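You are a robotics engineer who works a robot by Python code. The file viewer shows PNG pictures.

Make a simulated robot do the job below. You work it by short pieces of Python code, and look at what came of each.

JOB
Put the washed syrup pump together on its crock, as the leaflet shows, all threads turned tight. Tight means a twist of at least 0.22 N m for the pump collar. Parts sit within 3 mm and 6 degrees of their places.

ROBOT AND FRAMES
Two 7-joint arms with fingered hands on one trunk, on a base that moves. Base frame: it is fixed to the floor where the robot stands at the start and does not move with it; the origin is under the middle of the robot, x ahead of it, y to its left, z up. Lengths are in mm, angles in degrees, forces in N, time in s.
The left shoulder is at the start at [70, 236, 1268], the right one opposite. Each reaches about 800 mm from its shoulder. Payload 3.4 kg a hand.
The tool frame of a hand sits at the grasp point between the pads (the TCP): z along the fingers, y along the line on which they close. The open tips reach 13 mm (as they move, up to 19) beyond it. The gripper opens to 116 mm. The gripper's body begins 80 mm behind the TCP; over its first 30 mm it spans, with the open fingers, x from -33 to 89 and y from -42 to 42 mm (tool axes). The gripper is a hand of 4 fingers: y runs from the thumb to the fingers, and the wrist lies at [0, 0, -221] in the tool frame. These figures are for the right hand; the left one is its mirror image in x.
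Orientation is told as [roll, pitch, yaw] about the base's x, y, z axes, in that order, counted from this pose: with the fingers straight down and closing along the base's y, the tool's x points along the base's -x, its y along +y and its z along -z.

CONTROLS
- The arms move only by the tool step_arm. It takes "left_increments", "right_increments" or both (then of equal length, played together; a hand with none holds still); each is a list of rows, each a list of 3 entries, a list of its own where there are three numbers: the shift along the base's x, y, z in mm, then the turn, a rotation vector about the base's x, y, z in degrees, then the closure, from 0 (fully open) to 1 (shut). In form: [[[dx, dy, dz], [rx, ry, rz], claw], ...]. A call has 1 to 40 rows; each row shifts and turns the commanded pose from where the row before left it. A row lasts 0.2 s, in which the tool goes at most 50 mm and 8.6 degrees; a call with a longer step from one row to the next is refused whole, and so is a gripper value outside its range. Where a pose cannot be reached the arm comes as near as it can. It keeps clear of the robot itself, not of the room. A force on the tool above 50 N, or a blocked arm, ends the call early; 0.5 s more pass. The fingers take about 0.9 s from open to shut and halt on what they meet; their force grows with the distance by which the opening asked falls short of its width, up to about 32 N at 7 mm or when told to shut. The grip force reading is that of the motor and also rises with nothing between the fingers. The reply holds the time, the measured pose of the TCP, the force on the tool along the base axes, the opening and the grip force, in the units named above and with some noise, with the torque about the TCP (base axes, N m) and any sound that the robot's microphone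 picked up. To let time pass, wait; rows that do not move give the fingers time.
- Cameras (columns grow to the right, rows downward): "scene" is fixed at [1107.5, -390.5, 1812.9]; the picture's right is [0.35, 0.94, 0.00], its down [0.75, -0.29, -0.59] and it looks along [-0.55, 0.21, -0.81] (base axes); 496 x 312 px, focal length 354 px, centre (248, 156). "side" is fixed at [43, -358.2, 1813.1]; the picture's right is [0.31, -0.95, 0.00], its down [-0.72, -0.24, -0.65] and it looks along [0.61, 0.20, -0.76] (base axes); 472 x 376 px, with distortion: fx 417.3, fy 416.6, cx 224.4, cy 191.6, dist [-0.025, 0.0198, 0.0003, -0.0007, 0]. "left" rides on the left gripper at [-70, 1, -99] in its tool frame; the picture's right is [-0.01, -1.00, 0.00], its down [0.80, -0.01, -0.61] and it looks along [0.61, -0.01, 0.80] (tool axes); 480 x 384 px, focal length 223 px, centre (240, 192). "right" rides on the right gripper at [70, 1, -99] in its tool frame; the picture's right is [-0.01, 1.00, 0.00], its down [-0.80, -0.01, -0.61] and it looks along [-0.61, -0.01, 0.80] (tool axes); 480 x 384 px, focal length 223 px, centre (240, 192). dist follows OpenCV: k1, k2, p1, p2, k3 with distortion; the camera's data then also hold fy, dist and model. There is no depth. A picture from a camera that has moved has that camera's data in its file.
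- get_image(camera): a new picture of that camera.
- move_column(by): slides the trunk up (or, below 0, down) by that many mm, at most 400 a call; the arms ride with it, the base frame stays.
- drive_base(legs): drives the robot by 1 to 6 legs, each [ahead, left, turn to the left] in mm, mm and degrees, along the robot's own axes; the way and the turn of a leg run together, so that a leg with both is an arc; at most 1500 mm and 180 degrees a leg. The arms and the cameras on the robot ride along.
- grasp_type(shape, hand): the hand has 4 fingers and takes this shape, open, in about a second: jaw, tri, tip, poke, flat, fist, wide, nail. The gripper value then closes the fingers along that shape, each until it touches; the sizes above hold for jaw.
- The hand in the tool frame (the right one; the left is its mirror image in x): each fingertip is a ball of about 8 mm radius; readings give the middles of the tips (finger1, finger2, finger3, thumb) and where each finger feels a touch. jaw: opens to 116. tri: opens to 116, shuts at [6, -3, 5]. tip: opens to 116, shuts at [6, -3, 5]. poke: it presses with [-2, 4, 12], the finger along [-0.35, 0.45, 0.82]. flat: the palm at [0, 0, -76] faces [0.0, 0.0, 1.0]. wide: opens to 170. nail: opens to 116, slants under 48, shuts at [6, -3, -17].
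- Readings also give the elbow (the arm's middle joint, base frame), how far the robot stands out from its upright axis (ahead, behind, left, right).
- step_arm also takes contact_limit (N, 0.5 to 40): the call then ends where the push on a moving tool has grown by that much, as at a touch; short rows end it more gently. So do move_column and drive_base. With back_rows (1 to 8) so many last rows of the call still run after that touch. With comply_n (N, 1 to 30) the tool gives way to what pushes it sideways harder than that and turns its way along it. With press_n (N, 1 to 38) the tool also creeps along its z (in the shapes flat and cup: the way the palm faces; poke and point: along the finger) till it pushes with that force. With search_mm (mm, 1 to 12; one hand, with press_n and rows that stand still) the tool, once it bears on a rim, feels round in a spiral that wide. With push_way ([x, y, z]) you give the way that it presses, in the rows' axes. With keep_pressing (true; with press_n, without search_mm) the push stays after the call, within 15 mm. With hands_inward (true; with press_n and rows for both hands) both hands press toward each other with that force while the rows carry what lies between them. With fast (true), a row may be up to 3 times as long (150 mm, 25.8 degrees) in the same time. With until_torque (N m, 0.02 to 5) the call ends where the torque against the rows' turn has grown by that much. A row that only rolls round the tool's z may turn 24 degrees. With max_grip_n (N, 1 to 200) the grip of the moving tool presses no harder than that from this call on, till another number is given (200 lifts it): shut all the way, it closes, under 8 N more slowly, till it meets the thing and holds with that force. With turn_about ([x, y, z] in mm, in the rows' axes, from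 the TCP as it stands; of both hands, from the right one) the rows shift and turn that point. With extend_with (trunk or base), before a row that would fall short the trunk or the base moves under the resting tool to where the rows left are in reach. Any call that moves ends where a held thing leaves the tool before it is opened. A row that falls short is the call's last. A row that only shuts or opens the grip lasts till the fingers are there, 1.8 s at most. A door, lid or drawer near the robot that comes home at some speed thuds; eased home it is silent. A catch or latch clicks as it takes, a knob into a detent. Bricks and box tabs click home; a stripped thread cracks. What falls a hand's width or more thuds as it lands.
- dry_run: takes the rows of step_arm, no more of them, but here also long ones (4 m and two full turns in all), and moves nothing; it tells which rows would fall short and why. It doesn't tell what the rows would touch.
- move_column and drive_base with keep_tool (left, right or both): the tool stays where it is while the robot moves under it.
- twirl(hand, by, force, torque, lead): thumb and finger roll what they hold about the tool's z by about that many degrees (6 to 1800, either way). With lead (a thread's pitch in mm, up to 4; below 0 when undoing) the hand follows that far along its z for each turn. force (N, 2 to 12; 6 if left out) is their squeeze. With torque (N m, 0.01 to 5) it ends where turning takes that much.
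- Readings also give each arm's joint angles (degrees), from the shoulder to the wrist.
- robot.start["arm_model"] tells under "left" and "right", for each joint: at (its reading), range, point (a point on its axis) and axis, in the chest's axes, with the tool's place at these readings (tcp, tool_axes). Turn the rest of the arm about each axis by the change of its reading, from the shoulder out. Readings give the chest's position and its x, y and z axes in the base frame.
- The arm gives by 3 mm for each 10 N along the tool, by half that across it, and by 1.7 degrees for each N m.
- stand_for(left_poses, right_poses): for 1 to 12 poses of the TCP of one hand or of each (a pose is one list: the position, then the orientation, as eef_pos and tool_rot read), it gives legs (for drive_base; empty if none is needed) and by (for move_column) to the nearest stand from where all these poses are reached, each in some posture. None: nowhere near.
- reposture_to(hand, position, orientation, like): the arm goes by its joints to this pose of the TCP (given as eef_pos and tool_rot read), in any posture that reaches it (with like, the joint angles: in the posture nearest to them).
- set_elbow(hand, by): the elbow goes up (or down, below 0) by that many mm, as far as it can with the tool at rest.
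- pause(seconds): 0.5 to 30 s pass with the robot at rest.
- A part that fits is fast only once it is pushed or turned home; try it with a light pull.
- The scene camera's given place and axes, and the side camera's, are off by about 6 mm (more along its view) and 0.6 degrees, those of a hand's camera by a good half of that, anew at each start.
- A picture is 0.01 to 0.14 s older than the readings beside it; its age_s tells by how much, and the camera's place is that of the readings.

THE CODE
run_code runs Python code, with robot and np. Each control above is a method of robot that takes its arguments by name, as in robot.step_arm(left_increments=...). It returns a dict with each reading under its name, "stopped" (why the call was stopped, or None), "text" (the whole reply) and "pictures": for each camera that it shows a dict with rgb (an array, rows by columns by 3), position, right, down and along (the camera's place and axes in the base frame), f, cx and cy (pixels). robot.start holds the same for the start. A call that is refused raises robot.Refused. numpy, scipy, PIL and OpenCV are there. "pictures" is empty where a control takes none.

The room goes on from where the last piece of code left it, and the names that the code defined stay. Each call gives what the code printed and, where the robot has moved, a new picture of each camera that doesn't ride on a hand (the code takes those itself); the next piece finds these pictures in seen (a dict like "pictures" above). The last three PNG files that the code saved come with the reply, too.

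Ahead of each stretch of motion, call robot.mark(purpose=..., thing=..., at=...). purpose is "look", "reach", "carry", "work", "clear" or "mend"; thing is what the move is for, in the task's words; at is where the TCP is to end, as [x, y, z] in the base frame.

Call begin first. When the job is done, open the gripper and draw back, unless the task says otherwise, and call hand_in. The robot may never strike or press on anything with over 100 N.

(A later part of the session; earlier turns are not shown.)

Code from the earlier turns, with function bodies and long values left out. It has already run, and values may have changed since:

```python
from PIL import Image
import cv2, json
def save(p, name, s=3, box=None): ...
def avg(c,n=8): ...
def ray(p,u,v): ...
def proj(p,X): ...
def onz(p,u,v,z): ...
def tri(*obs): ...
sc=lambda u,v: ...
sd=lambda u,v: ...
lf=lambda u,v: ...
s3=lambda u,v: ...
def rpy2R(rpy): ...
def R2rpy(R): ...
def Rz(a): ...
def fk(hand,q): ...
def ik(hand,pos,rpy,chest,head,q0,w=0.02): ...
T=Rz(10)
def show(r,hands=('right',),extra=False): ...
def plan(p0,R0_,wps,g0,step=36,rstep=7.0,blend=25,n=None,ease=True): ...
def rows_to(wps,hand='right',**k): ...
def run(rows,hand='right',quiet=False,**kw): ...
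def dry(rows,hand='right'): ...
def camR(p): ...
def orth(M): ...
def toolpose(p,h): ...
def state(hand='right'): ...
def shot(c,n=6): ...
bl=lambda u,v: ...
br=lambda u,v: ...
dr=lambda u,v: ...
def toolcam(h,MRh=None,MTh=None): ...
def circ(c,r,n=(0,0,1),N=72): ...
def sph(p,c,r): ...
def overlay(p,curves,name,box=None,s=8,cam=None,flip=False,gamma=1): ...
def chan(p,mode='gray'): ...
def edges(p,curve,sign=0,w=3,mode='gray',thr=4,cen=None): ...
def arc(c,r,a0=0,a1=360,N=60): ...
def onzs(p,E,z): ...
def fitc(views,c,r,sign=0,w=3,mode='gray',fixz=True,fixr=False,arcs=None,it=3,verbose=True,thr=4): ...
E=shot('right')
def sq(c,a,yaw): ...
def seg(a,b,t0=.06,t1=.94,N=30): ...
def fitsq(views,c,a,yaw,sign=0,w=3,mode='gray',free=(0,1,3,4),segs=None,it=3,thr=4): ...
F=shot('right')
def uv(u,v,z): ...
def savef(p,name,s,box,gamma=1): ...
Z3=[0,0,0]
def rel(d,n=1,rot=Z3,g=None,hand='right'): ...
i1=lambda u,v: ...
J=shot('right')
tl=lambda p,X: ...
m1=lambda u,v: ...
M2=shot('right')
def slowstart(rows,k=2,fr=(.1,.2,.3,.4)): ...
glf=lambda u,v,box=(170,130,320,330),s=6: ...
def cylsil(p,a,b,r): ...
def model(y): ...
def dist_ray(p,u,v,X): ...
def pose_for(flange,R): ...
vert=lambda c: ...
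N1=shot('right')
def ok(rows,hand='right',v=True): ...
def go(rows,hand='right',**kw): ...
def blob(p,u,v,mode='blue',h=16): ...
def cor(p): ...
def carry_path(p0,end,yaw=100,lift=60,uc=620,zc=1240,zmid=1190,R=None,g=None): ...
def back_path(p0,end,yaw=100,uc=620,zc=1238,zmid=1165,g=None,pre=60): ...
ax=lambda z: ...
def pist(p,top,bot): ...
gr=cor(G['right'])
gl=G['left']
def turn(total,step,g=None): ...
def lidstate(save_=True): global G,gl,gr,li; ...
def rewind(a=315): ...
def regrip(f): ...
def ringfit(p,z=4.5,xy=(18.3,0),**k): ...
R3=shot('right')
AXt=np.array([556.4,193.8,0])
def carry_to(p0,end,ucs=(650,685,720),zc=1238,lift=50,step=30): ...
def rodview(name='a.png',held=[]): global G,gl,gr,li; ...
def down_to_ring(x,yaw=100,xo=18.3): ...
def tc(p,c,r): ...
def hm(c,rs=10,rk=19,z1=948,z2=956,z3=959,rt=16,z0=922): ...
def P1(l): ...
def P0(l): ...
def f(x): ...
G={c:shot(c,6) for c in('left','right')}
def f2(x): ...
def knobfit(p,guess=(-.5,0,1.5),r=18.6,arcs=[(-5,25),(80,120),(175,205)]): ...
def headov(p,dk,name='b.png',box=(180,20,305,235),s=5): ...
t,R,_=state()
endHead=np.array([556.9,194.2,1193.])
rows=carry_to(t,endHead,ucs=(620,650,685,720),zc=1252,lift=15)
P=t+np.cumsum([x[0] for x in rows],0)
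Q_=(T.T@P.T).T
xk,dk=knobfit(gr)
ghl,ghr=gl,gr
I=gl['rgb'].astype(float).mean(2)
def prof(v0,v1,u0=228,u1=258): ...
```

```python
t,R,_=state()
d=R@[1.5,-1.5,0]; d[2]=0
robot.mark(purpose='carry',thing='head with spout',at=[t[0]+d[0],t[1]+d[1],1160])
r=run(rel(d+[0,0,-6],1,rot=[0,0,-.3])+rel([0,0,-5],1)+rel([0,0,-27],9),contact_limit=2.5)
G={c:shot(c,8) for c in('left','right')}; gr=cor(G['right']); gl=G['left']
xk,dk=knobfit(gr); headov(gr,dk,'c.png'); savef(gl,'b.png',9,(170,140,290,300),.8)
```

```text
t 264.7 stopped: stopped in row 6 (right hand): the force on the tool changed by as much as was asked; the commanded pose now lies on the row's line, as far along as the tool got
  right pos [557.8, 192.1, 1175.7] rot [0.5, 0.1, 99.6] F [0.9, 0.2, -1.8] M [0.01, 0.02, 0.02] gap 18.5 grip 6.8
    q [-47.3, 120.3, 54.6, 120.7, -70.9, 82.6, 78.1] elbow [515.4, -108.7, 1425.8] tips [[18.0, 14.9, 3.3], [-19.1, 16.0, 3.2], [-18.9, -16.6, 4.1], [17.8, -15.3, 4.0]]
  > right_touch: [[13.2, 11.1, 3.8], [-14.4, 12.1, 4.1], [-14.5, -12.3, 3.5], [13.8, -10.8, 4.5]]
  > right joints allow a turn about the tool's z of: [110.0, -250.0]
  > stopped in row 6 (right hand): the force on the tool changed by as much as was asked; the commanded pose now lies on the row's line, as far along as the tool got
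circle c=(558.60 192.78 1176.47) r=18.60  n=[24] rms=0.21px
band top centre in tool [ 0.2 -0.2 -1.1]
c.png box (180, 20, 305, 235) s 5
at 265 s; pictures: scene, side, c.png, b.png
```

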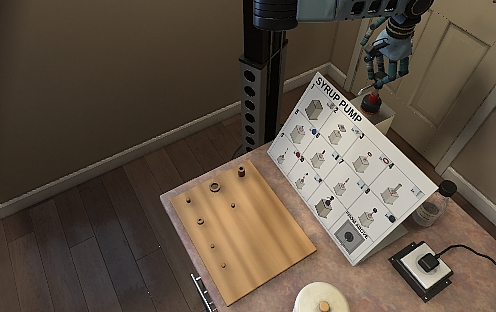

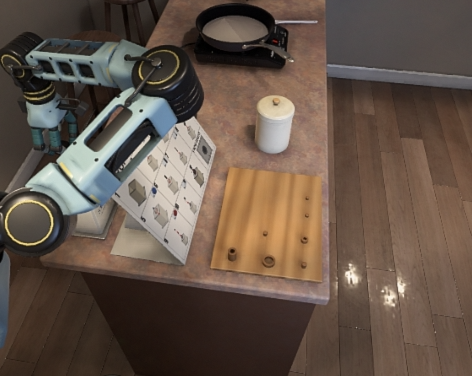

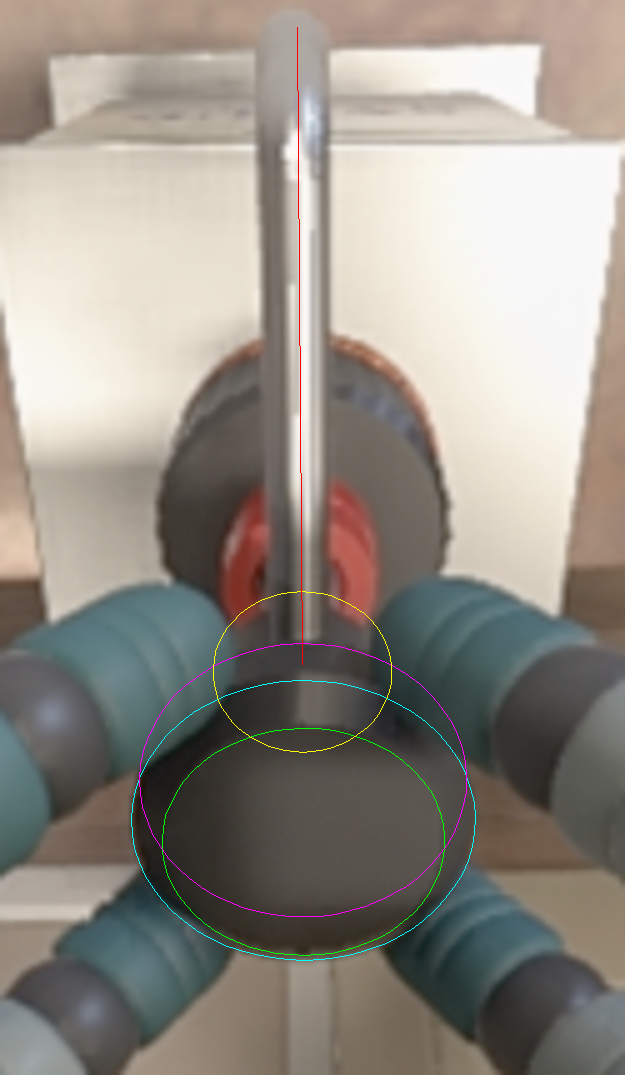

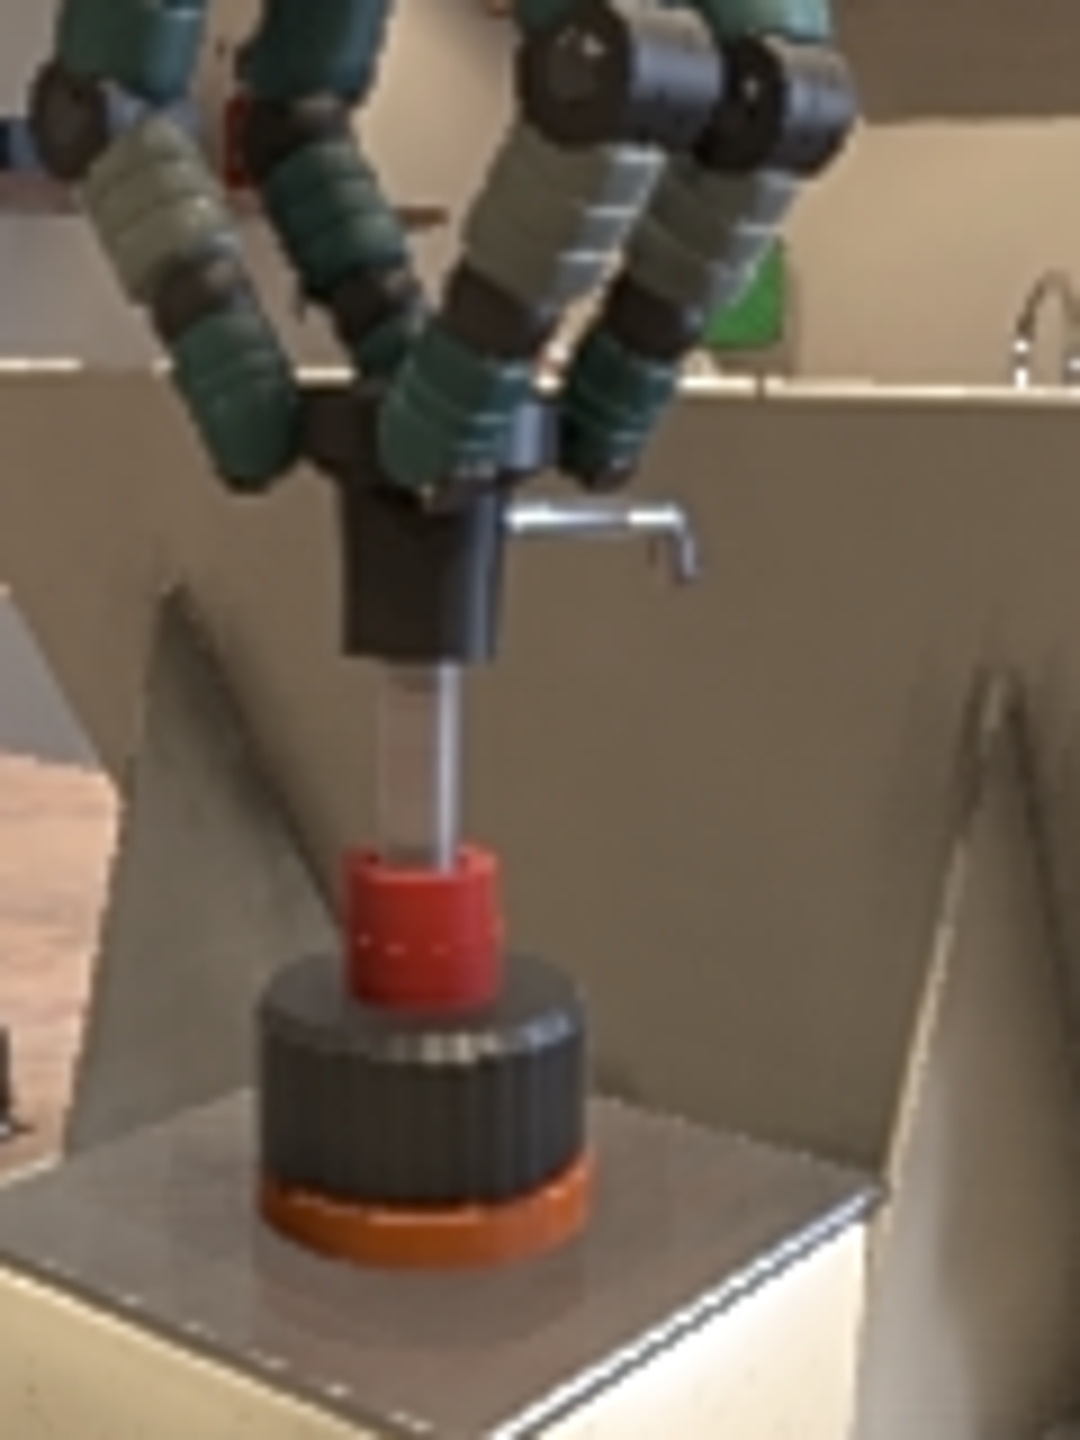

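```python
t,R,_=state()
robot.mark(purpose='work',thing='head with spout',at=[t[0],t[1],1160])
r=run(rel([0,0,-18],9),contact_limit=9,max_grip_n=10)
G={c:shot(c,8) for c in('left','right')}; gr=cor(G['right']); gl=G['left']
xk,dk=knobfit(gr); headov(gr,dk,'c.png'); savef(gl,'b.png',9,(170,140,290,300),.8); print(r['text'])
```

```text
t 266.7 stopped: stopped in row 7 (right hand): the force on the tool changed by as much as was asked; the commanded pose now lies on the row's line, as far along as the tool got
  right pos [558.0, 192.2, 1170.6] rot [0.5, 0.1, 99.6] F [0.0, 1.0, -0.4] M [0.01, -0.02, -0.01] gap 20.0 grip 10.1
    q [-47.5, 120.5, 53.9, 121.0, -71.3, 81.9, 78.3] elbow [519.4, -107.0, 1428.3] tips [[18.7, 14.3, 3.2], [-19.1, 16.5, 2.5], [-19.2, -16.1, 3.5], [18.8, -13.7, 3.4]]
  > right_touch: [[14.2, 9.6, 3.9], [-14.9, 12.3, 3.0], [-14.5, -11.4, 3.9], [15.2, -9.6, 2.2]]
  > right joints allow a turn about the tool's z of: [110.0, -250.0]
  > stopped in row 7 (right hand): the force on the tool changed by as much as was asked; the commanded pose now lies on the row's line, as far along as the tool got
circle c=(557.69 193.19 1172.24) r=18.60  n=[24] rms=0.19px
band top centre in tool [ 0.3 -0.1 -1.8]
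c.png box (180, 20, 305, 235) s 5
time: 266.7
left_eef_pos: [419.7, 313.1, 1142.1]
left_tool_rot: [-0.1, 34.9, 138.0]
left_contact_force: [0.0, 1.6, -0.3]
left_moment: [-0.02, -0.03, -0.03]
left_finger_gap: 115.9
left_grasp_force: 0.1
left_shape: jaw
left_fingertips: [[-18.6, 66.8, 5.7], [19.3, 66.3, 5.2], [18.9, -66.4, 4.6], [-18.8, -65.3, 4.7]]
left_joint angles: [99.7, 34.4, -100.3, 128.0, -99.0, 48.1, 111.5]
left_elbow: [138.6, 637.4, 1368.0]
right_eef_pos: [558.0, 192.2, 1170.6]
right_tool_rot: [0.5, 0.1, 99.6]
right_contact_force: [0.0, 1.0, -0.4]
right_moment: [0.01, -0.02, -0.01]
right_finger_gap: 20.0
right_grasp_force: 10.1
right_shape: jaw
right_fingertips: [[18.7, 14.3, 3.2], [-19.1, 16.5, 2.5], [-19.2, -16.1, 3.5], [18.8, -13.7, 3.4]]
right_touch: [[14.2, 9.6, 3.9], [-14.9, 12.3, 3.0], [-14.5, -11.4, 3.9], [15.2, -9.6, 2.2]]
right_joint angles: [-47.5, 120.5, 53.9, 121.0, -71.3, 81.9, 78.3]
right_elbow: [519.4, -107.0, 1428.3]
right joints allow a turn about the tool's z of: [110.0, -250.0]
trunk travel left (down, up): [-840.0, 100.0]
robot x, y, heading: [91.7, 160.6, 34.7]
stands out: [465.0, 263.0, 430.0, 535.0]
chest position: [97.3, 160.1, 1333.6]
chest axes: [[0.8234, 0.5674, -0.0028], [-0.5674, 0.8234, 0.0008], [0.0027, 0.0009, 1.0]]
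stopped in row 7 (right hand): the force on the tool changed by as much as was asked; the commanded pose now lies on the row's line, as far along as the tool got
at 267 s; pictures: scene, side, c.png, b.png
```

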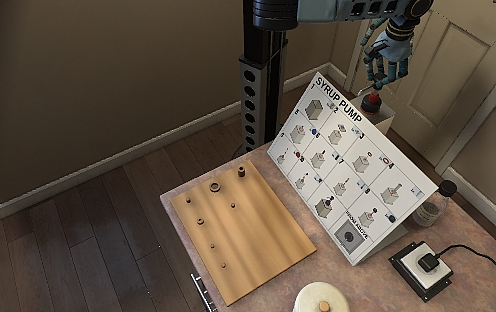

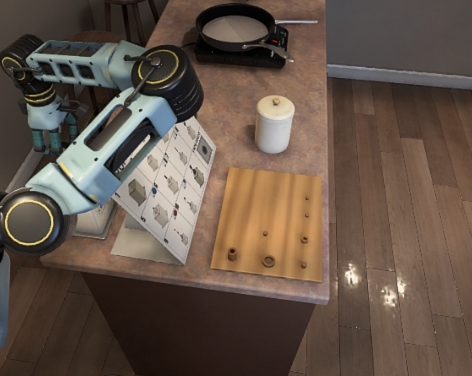

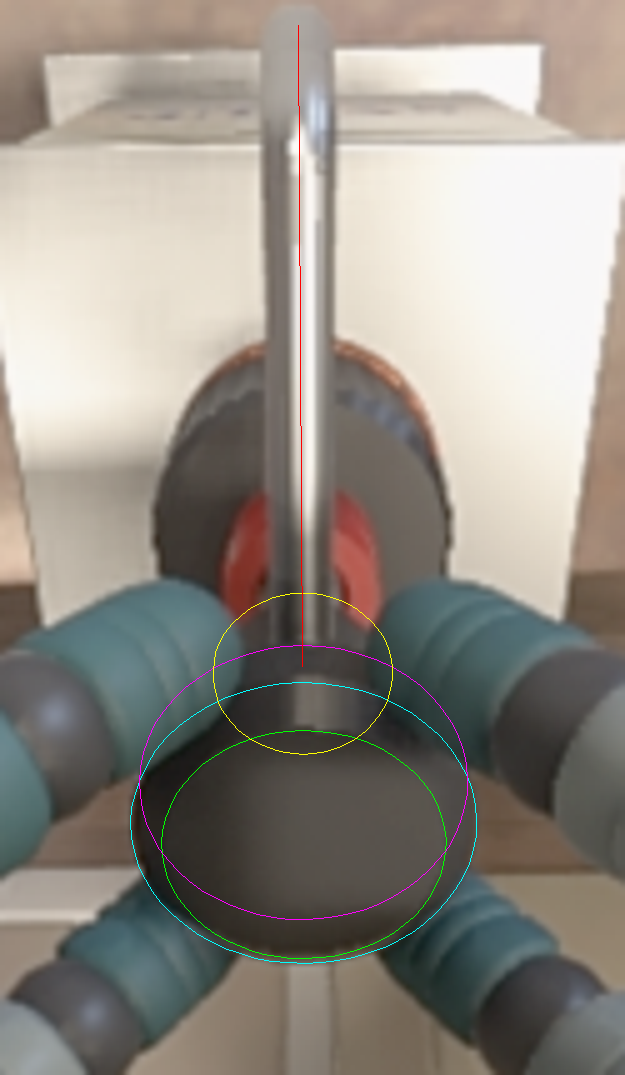

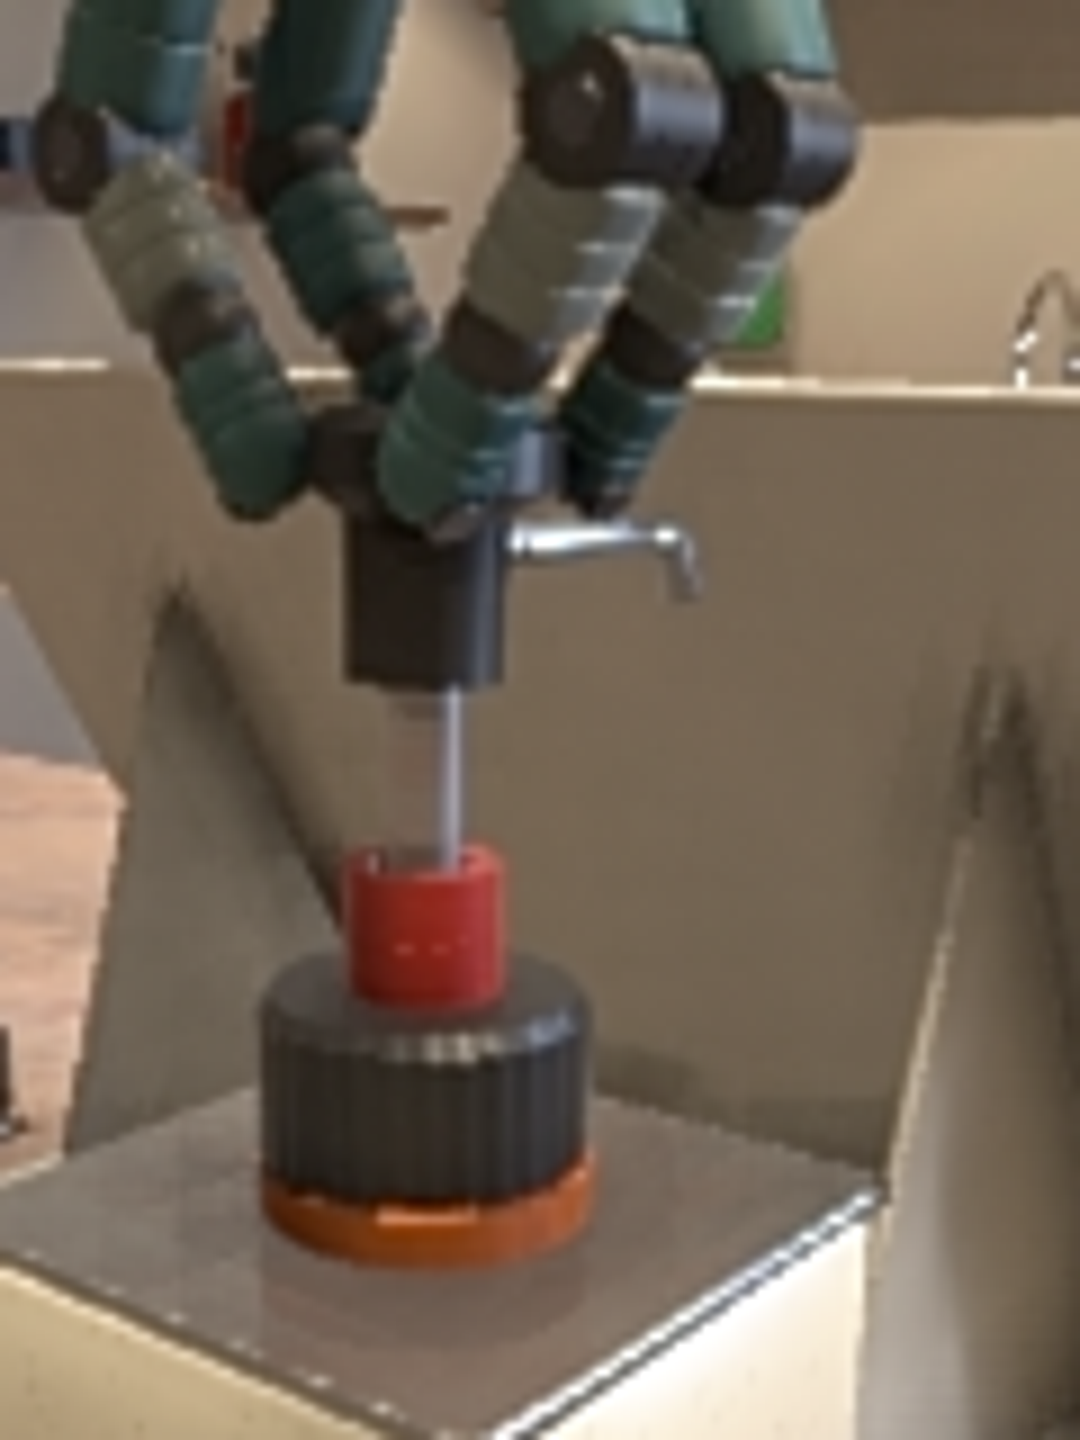

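```python
def stemz(gl):
    I=gl['rgb'].astype(float).mean(2); pr=I[205:250,249:251].mean(1); g=np.diff(pr); i=np.argmin(g); w=np.clip(-g[i-1:i+2],0,None)
    return 205+i+1+(w*[-1,0,1]).sum()/w.sum()
print('stem bottom row, free:',stemz(ghl),' now:',stemz(gl))
r=run(rel([0,0,-7],4)+rel(Z3,2))
G={c:shot(c,4) for c in('left','right')}; gr=cor(G['right']); gl=G['left']; print(stemz(gl))
xk,dk=knobfit(gr); savef(gl,'b.png',9,(170,140,290,300),.8); print([l for l in r['text'].split('\n') if 'sound' in l.lower() or 'mean' in l.lower() or 'click' in l.lower()])
```

```text
stem bottom row, free: 240.77472527472528  now: 224.12787723785166
t 268.5 stopped: None
  right pos [556.6, 194.1, 1166.7] rot [0.2, 0.0, 99.7] F [-0.7, -0.3, 8.1] M [-0.03, 0.04, 0.0] gap 19.9 grip 9.4
    q [-47.9, 120.7, 53.4, 120.9, -71.9, 80.9, 78.3] elbow [516.3, -108.6, 1424.5] tips [[19.4, 14.2, 4.1], [-19.1, 16.5, 2.5], [-18.8, -14.8, 2.9], [18.8, -13.7, 3.4]]
  > right_touch: [[15.2, 9.4, 2.8], [-14.8, 12.1, 2.7], [-15.3, -11.8, 3.4], [15.1, -9.4, 3.8]]
  > right joints allow a turn about the tool's z of: [110.0, -250.0]
  > heard: snap
220.742774566474
circle c=(557.78 193.11 1168.45) r=18.60  n=[24] rms=0.16px
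band top centre in tool [ 0.4 -0.  -2.5]
['left_mean force: [-0.13, -0.49, 0.01]', 'right_mean force: [-0.36, 0.09, 8.57]']
at 269 s; pictures: scene, side, b.png
```

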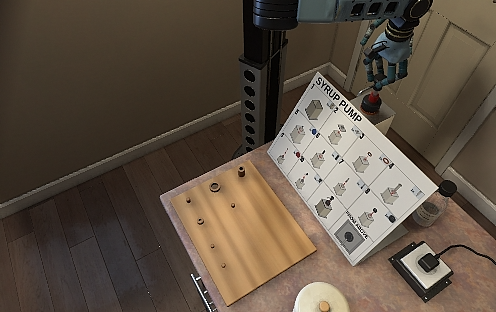

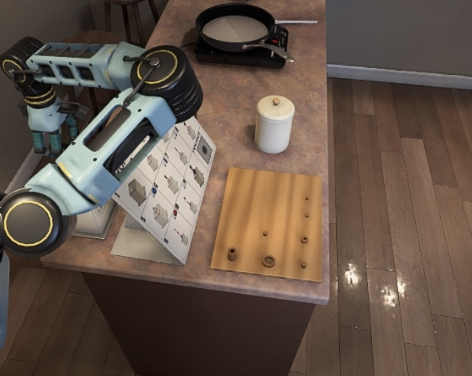

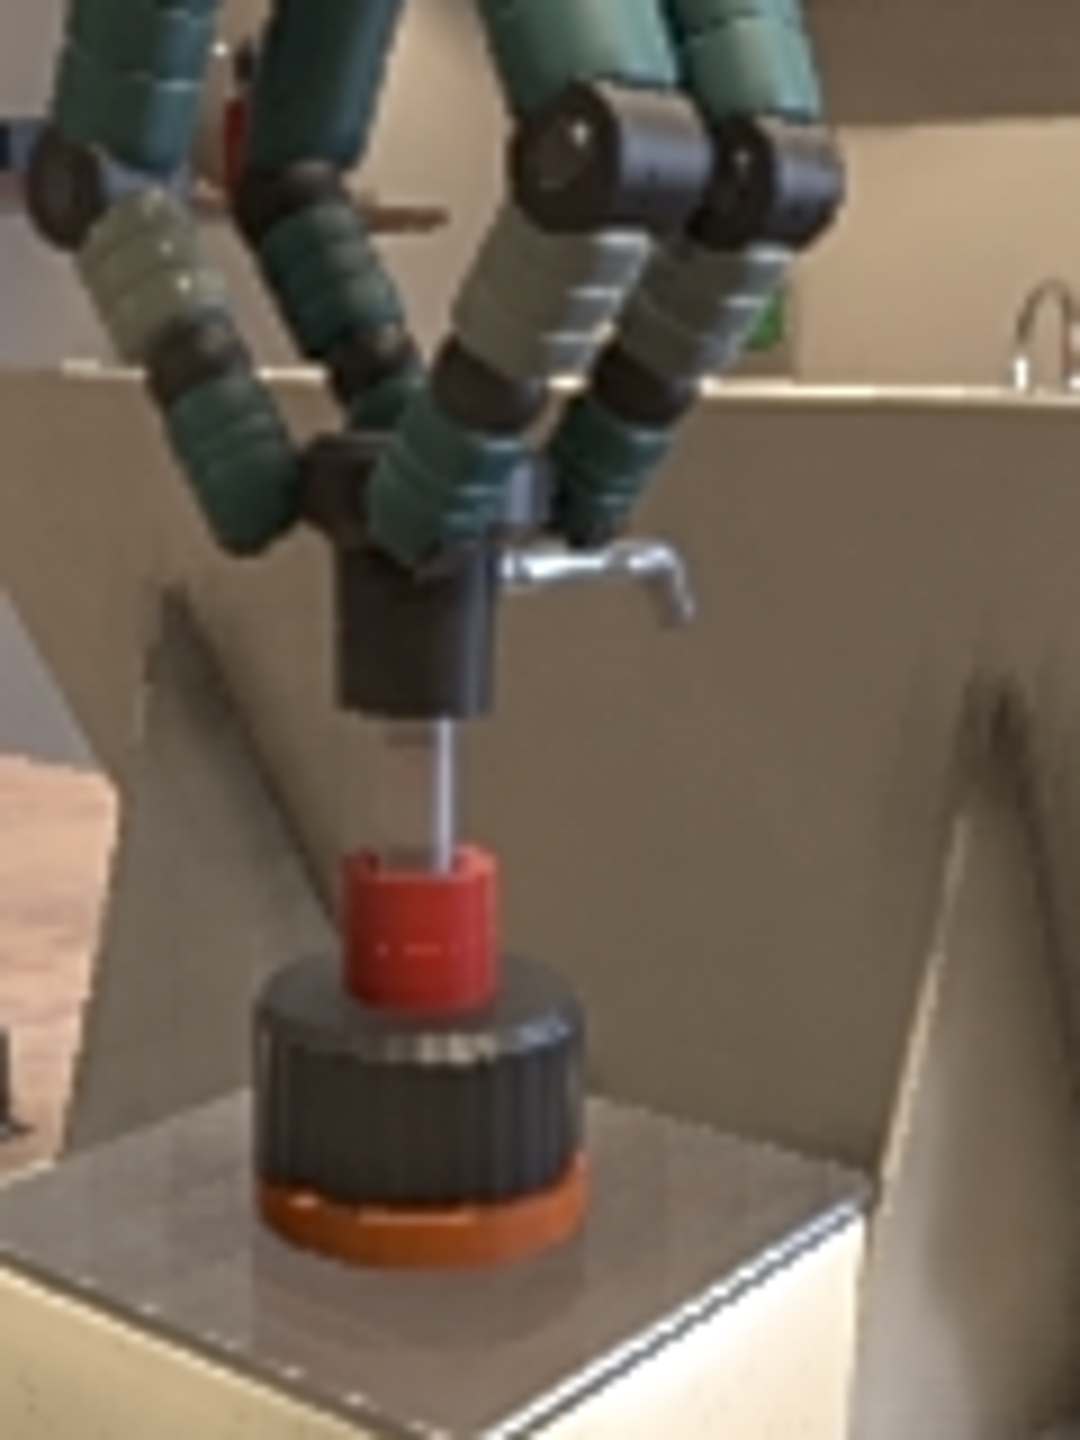

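```python
cands=[(k,v) for k,v in list(globals().items()) if isinstance(v,dict) and 'rgb' in v and 'position' in v]
for k,v in list(globals().items()):
    if isinstance(v,dict) and 'rgb' not in v:
        for kk,vv in v.items():
            if isinstance(vv,dict) and 'rgb' in vv and 'position' in vv: cands.append((k+'.'+str(kk),vv))
def lf(u,s): # s: 0 bottom .. 1 top of leaflet
    return uv(u,-190+147*s,918+266*s)
out=[]
for k,v in cands:
    for nm,X in (('p11',lf(740,.17)),('p12',lf(845,.48))):
        d=X-v['position']; 
        if d@v['along']<50: continue
        U=proj(v,X)
        if 5<U[0]<v['rgb'].shape[1]-5 and 5<U[1]<v['rgb'].shape[0]-5 and (T.T@v['position'])[1]<-150: out.append((round(float(d@v['along']/v['f']),2),k,nm,U.round().tolist()))
for o in sorted(out)[:25]: print(o)
li=fitsq([gr],AXt+[0,0,1050],110,10.0,-1,w=4,mode=2,free=(0,1,2,4)); headov(gr,dk,'c.png')
```

```text
(0.81, 'R3', 'p11', [150.0, 292.0])
(0.81, 'r3', 'p11', [151.0, 293.0])
(0.89, 'F', 'p11', [242.0, 328.0])
(0.94, 'J', 'p11', [60.0, 360.0])
(1.0, 'E', 'p11', [240.0, 292.0])
(1.05, 'K', 'p11', [79.0, 326.0])
(1.05, 'K2', 'p11', [79.0, 326.0])
(1.11, 'H3', 'p11', [106.0, 342.0])
(1.11, 'H4', 'p11', [106.0, 343.0])
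(1.12, 'h3', 'p11', [107.0, 343.0])
(1.12, 'h4', 'p11', [107.0, 343.0])
(1.13, 'I1', 'p11', [88.0, 302.0])
(1.14, 'ci1', 'p11', [89.0, 302.0])
(1.24, 'H2', 'p11', [117.0, 307.0])
(1.24, 'h2', 'p11', [118.0, 307.0])
(1.26, 'N1', 'p12', [37.0, 117.0])
(1.26, 'P2', 'p11', [57.0, 301.0])
(1.26, 'p2', 'p11', [58.0, 302.0])
(1.27, 'H5', 'p11', [123.0, 302.0])
(1.27, 'h5', 'p11', [124.0, 302.0])
(1.28, 'M2', 'p11', [60.0, 225.0])
(1.35, 'P3', 'p11', [69.0, 281.0])
(1.35, 'S2', 'p11', [70.0, 360.0])
(1.35, 'p3', 'p11', [70.0, 282.0])
(1.35, 's2', 'p11', [71.0, 361.0])
square c=(557.13 194.08 1049.88) a=110.00 yaw=9.51 n=92 rms=0.28
c.png box (180, 20, 305, 235) s 5
at 269 s; pictures: c.png
```

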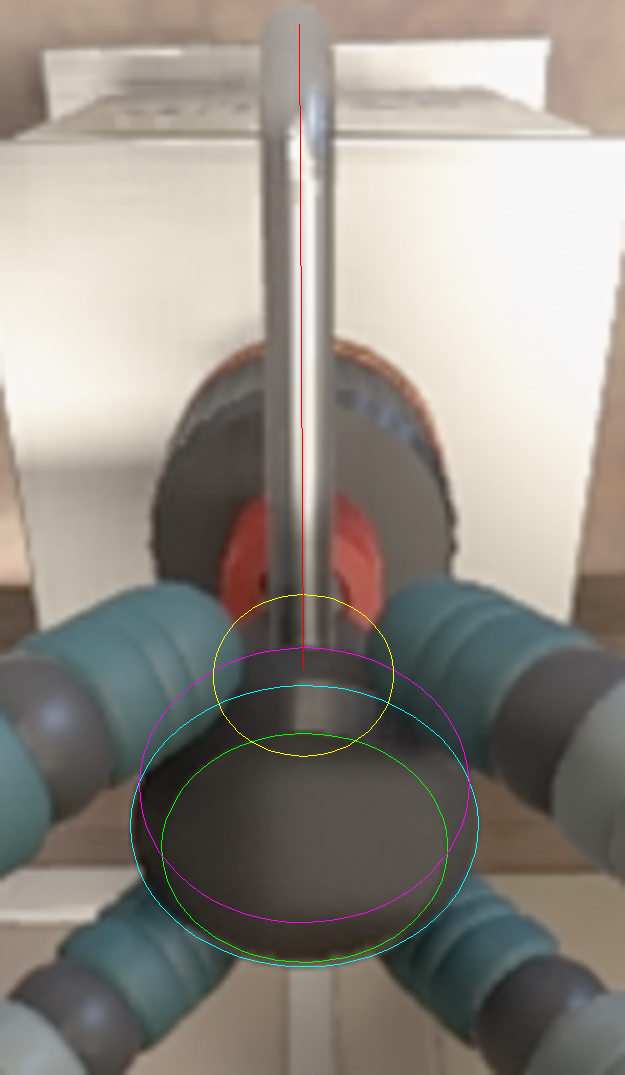

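```python
Image.fromarray(N1['rgb']).rotate(180).resize((1440,1152),Image.BICUBIC).save('a.png')
S={c:shot(c,16) for c in('scene','side')}
save(S['scene'],'b.png',12,(345,165,425,255))
print([o for o in sorted(out) if o[2]=='p12'])
```

```text
[(1.26, 'N1', 'p12', [37.0, 117.0]), (2.39, 'A.scene', 'p12', [374.0, 215.0]), (2.39, 'B.scene', 'p12', [374.0, 215.0]), (2.39, 'S.scene', 'p12', [374.0, 215.0]), (2.39, 'seen.scene', 'p12', [374.0, 215.0]), (2.71, 'A.right', 'p12', [320.0, 309.0]), (2.72, 'cA', 'p12', [320.0, 310.0]), (2.78, 'A.side', 'p12', [184.0, 126.0]), (2.78, 'B.side', 'p12', [184.0, 126.0]), (2.78, 'S.side', 'p12', [184.0, 126.0]), (2.78, 'seen.side', 'p12', [184.0, 126.0])]
at 269 s; pictures: a.png, b.png
```

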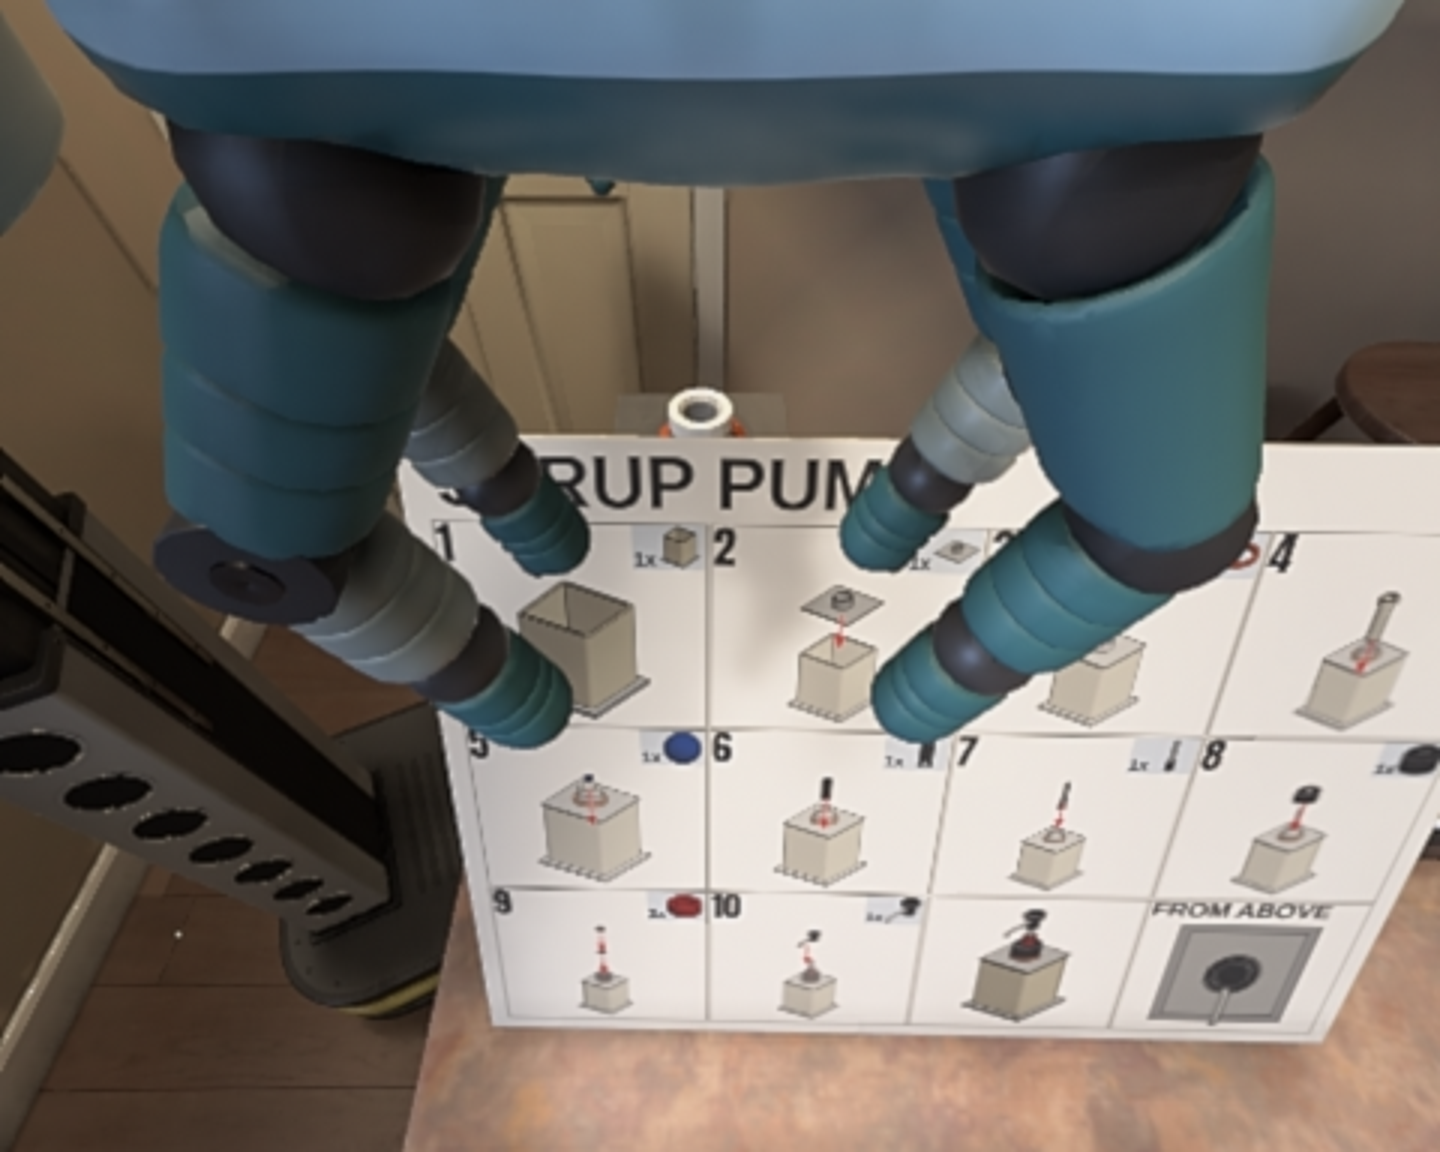

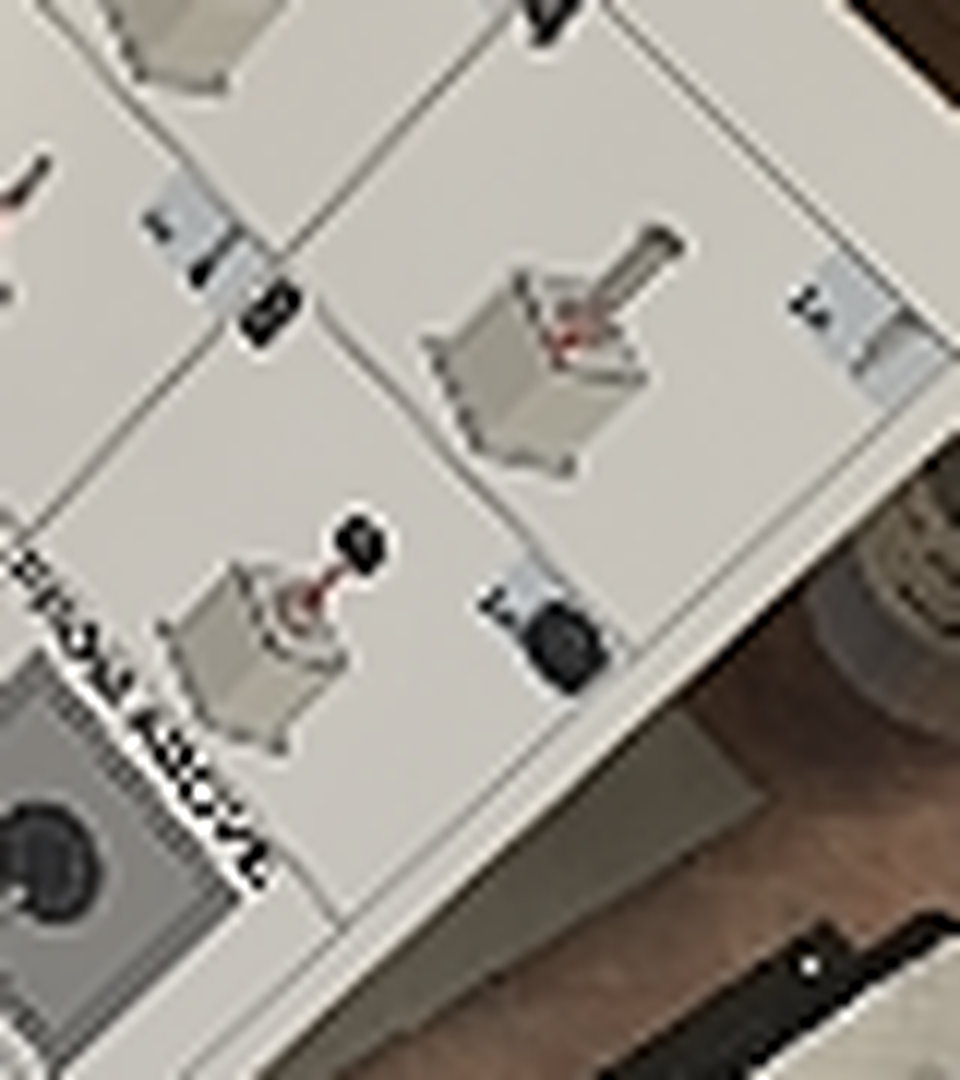

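```python
def rect(v,u0=680,u1=800,s0=-.02,s1=.36,k=6):
    us=np.linspace(u0,u1,int((u1-u0)*k)); ss=np.linspace(s1,s0,int((s1-s0)*304*k))
    UU,SS=np.meshgrid(us,ss); X=np.c_[UU.ravel(),-190+147*SS.ravel(),918+266*SS.ravel()]@T.T
    U=proj(v,X)-.5
    return cv2.remap(v['rgb'],U[:,0].reshape(UU.shape).astype('f'),U[:,1].reshape(UU.shape).astype('f'),cv2.INTER_CUBIC)
import cv2
ims=[rect(v,k=4) for v in (R3,F,E,J,N1,M2)]
Image.fromarray(np.vstack([np.hstack(ims[:3]),np.hstack(ims[3:])])).save('a.png')
```

```text
at 269 s; pictures: a.png
```

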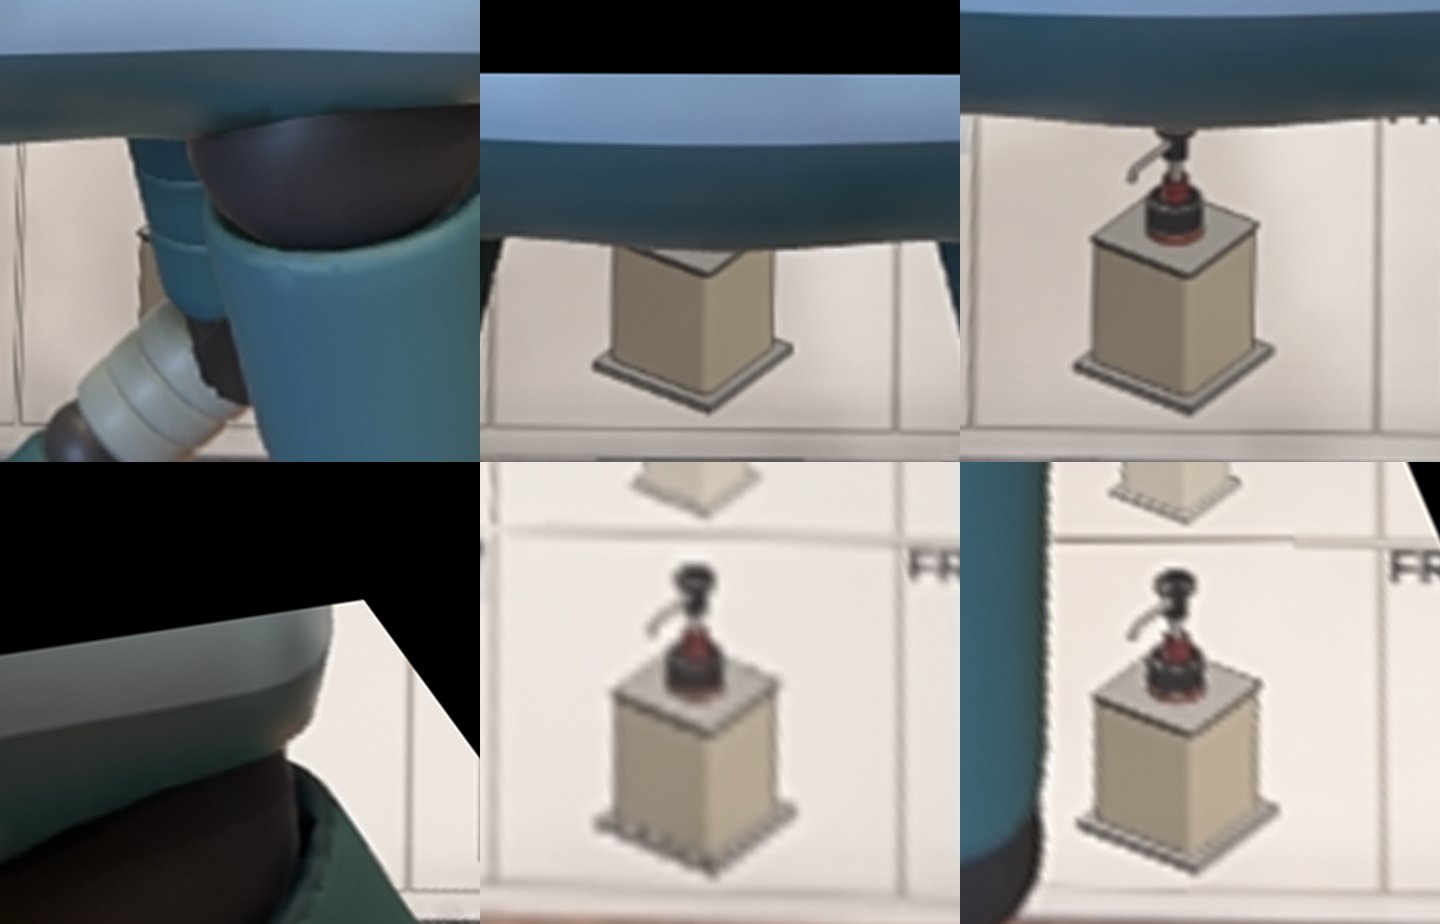

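```python
t,R,_=state()
endc=np.array([505.,150.,1275.])
robot.mark(purpose='clear',thing='head with spout',at=endc.tolist())
rows=rel([0,0,2.3],1)+rel(Z3,1,g=.7)+rel(Z3,1,g=.5)
rows+=plan(t+[0,0,2.3],R,[(np.array([t[0],t[1],1225.]),None,.3),(endc,None,0.)],.5,step=25,blend=25)
P=t+np.cumsum([x[0] for x in rows],0); print(np.c_[(T.T@P.T).T,[x[2] for x in rows]].round(1).tolist())
r=go(rows)
G={c:shot(c,8) for c in('left','right')}; gr=cor(G['right']); gl=G['left']; print(stemz(gl))
savef(gl,'b.png',7,(160,110,310,300),.8); save(gr,'a.png',2)
```

```text
[[582.8, 93.7, 1168.3, 1.0], [582.8, 93.7, 1168.3, 0.7], [582.8, 93.7, 1168.3, 0.5], [582.8, 93.7, 1178.8, 0.5], [582.5, 93.5, 1199.7, 0.4], [579.4, 91.8, 1219.0, 0.3], [569.8, 86.4, 1234.6, 0.2], [555.9, 78.5, 1247.6, 0.2], [541.1, 70.1, 1260.0, 0.1], [529.3, 63.4, 1270.0, 0.0], [523.4, 60.0, 1275.0, 0.0]]
t 272.3 stopped: None
  right pos [505.2, 149.8, 1272.6] rot [0.3, 0.1, 99.7] F [0.5, 0.4, -0.3] M [0.01, 0.0, 0.03] gap 114.7 grip 0.0
    q [-31.2, 113.3, 60.6, 127.5, -57.4, 97.9, 82.0] elbow [486.6, -147.9, 1440.4] tips [[19.6, 65.9, 4.8], [-19.4, 66.2, 4.9], [-18.2, -65.3, 3.4], [19.3, -65.7, 4.2]]
  > right joints allow a turn about the tool's z of: [90.0, -260.0]
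221.16969696969696
at 272 s; pictures: scene, side, b.png, a.png
```

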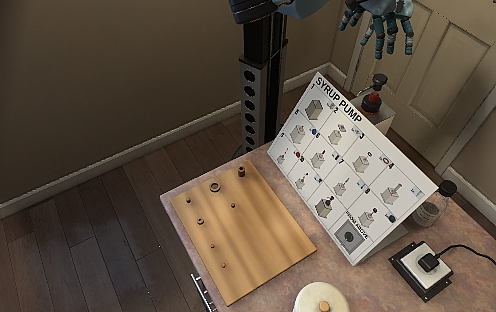

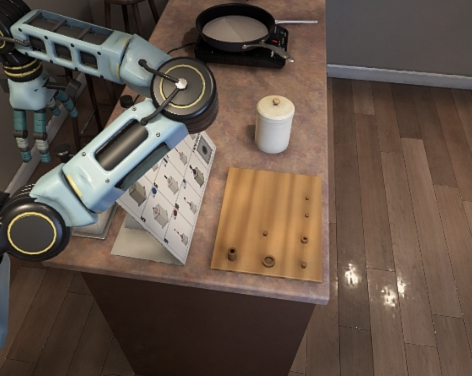

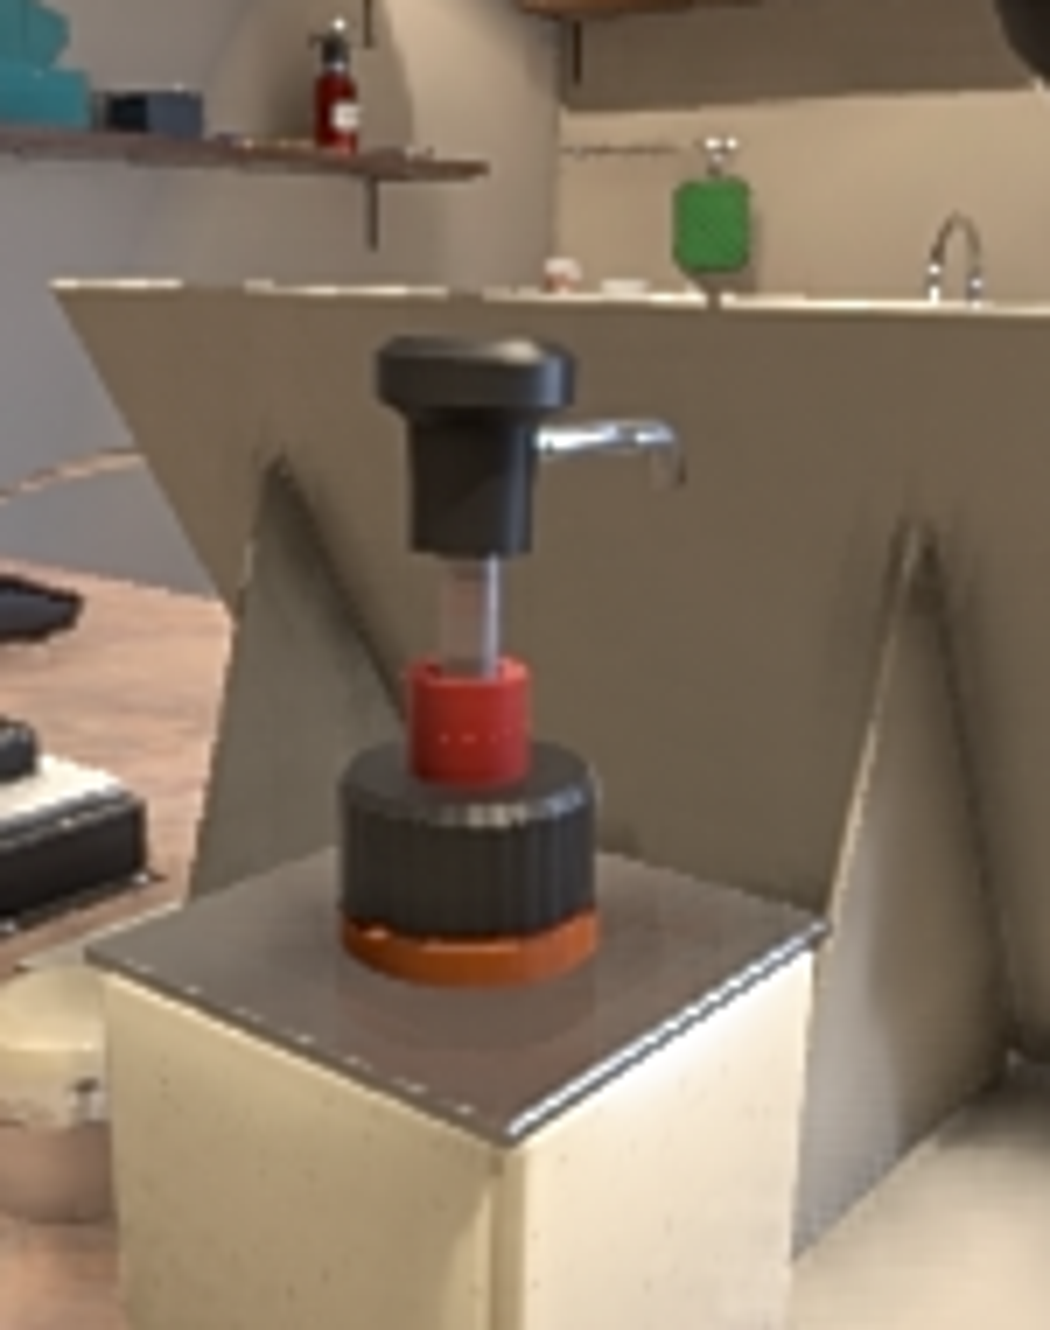

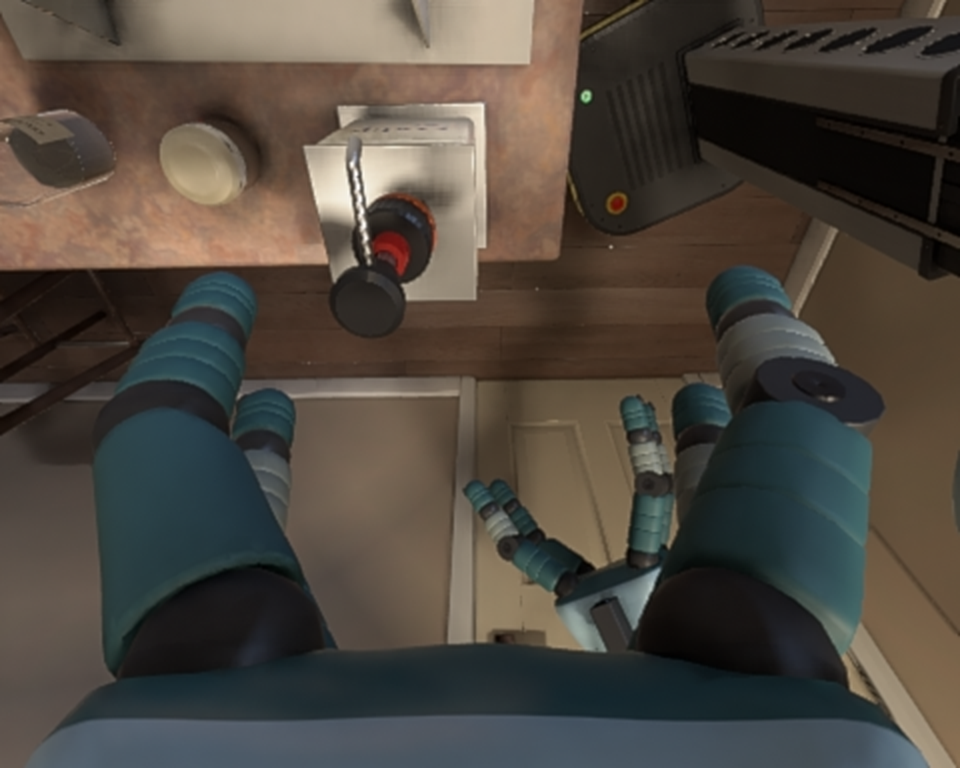

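```python
li=fitsq([gr],AXt+[0,0,1050],110,10.0,-1,w=4,mode=2,free=(0,1,2,4))
c0=ax(1150); cur=[circ(ax(1168),18.6),circ(ax(1171),15)]
for a in (-80.3,-86.3,-74.3): cur.append(np.array([c0+s*np.array([np.cos(np.radians(a)),np.sin(np.radians(a)),0]) for s in (12,66)]))
overlay(gr,cur,'a.png',(145,45,250,175),9,gamma=.7)
s0=robot.start['pictures']['scene']['rgb']; s1=shot('scene',6)['rgb']
Image.fromarray(np.vstack([s0,s1])).resize((992,1248),Image.BICUBIC).save('b.png')
```

```text
square c=(557.19 195.03 1049.15) a=110.00 yaw=10.03 n=91 rms=0.27
a.png box (145, 45, 250, 175) s 9
at 272 s; pictures: a.png, b.png
```

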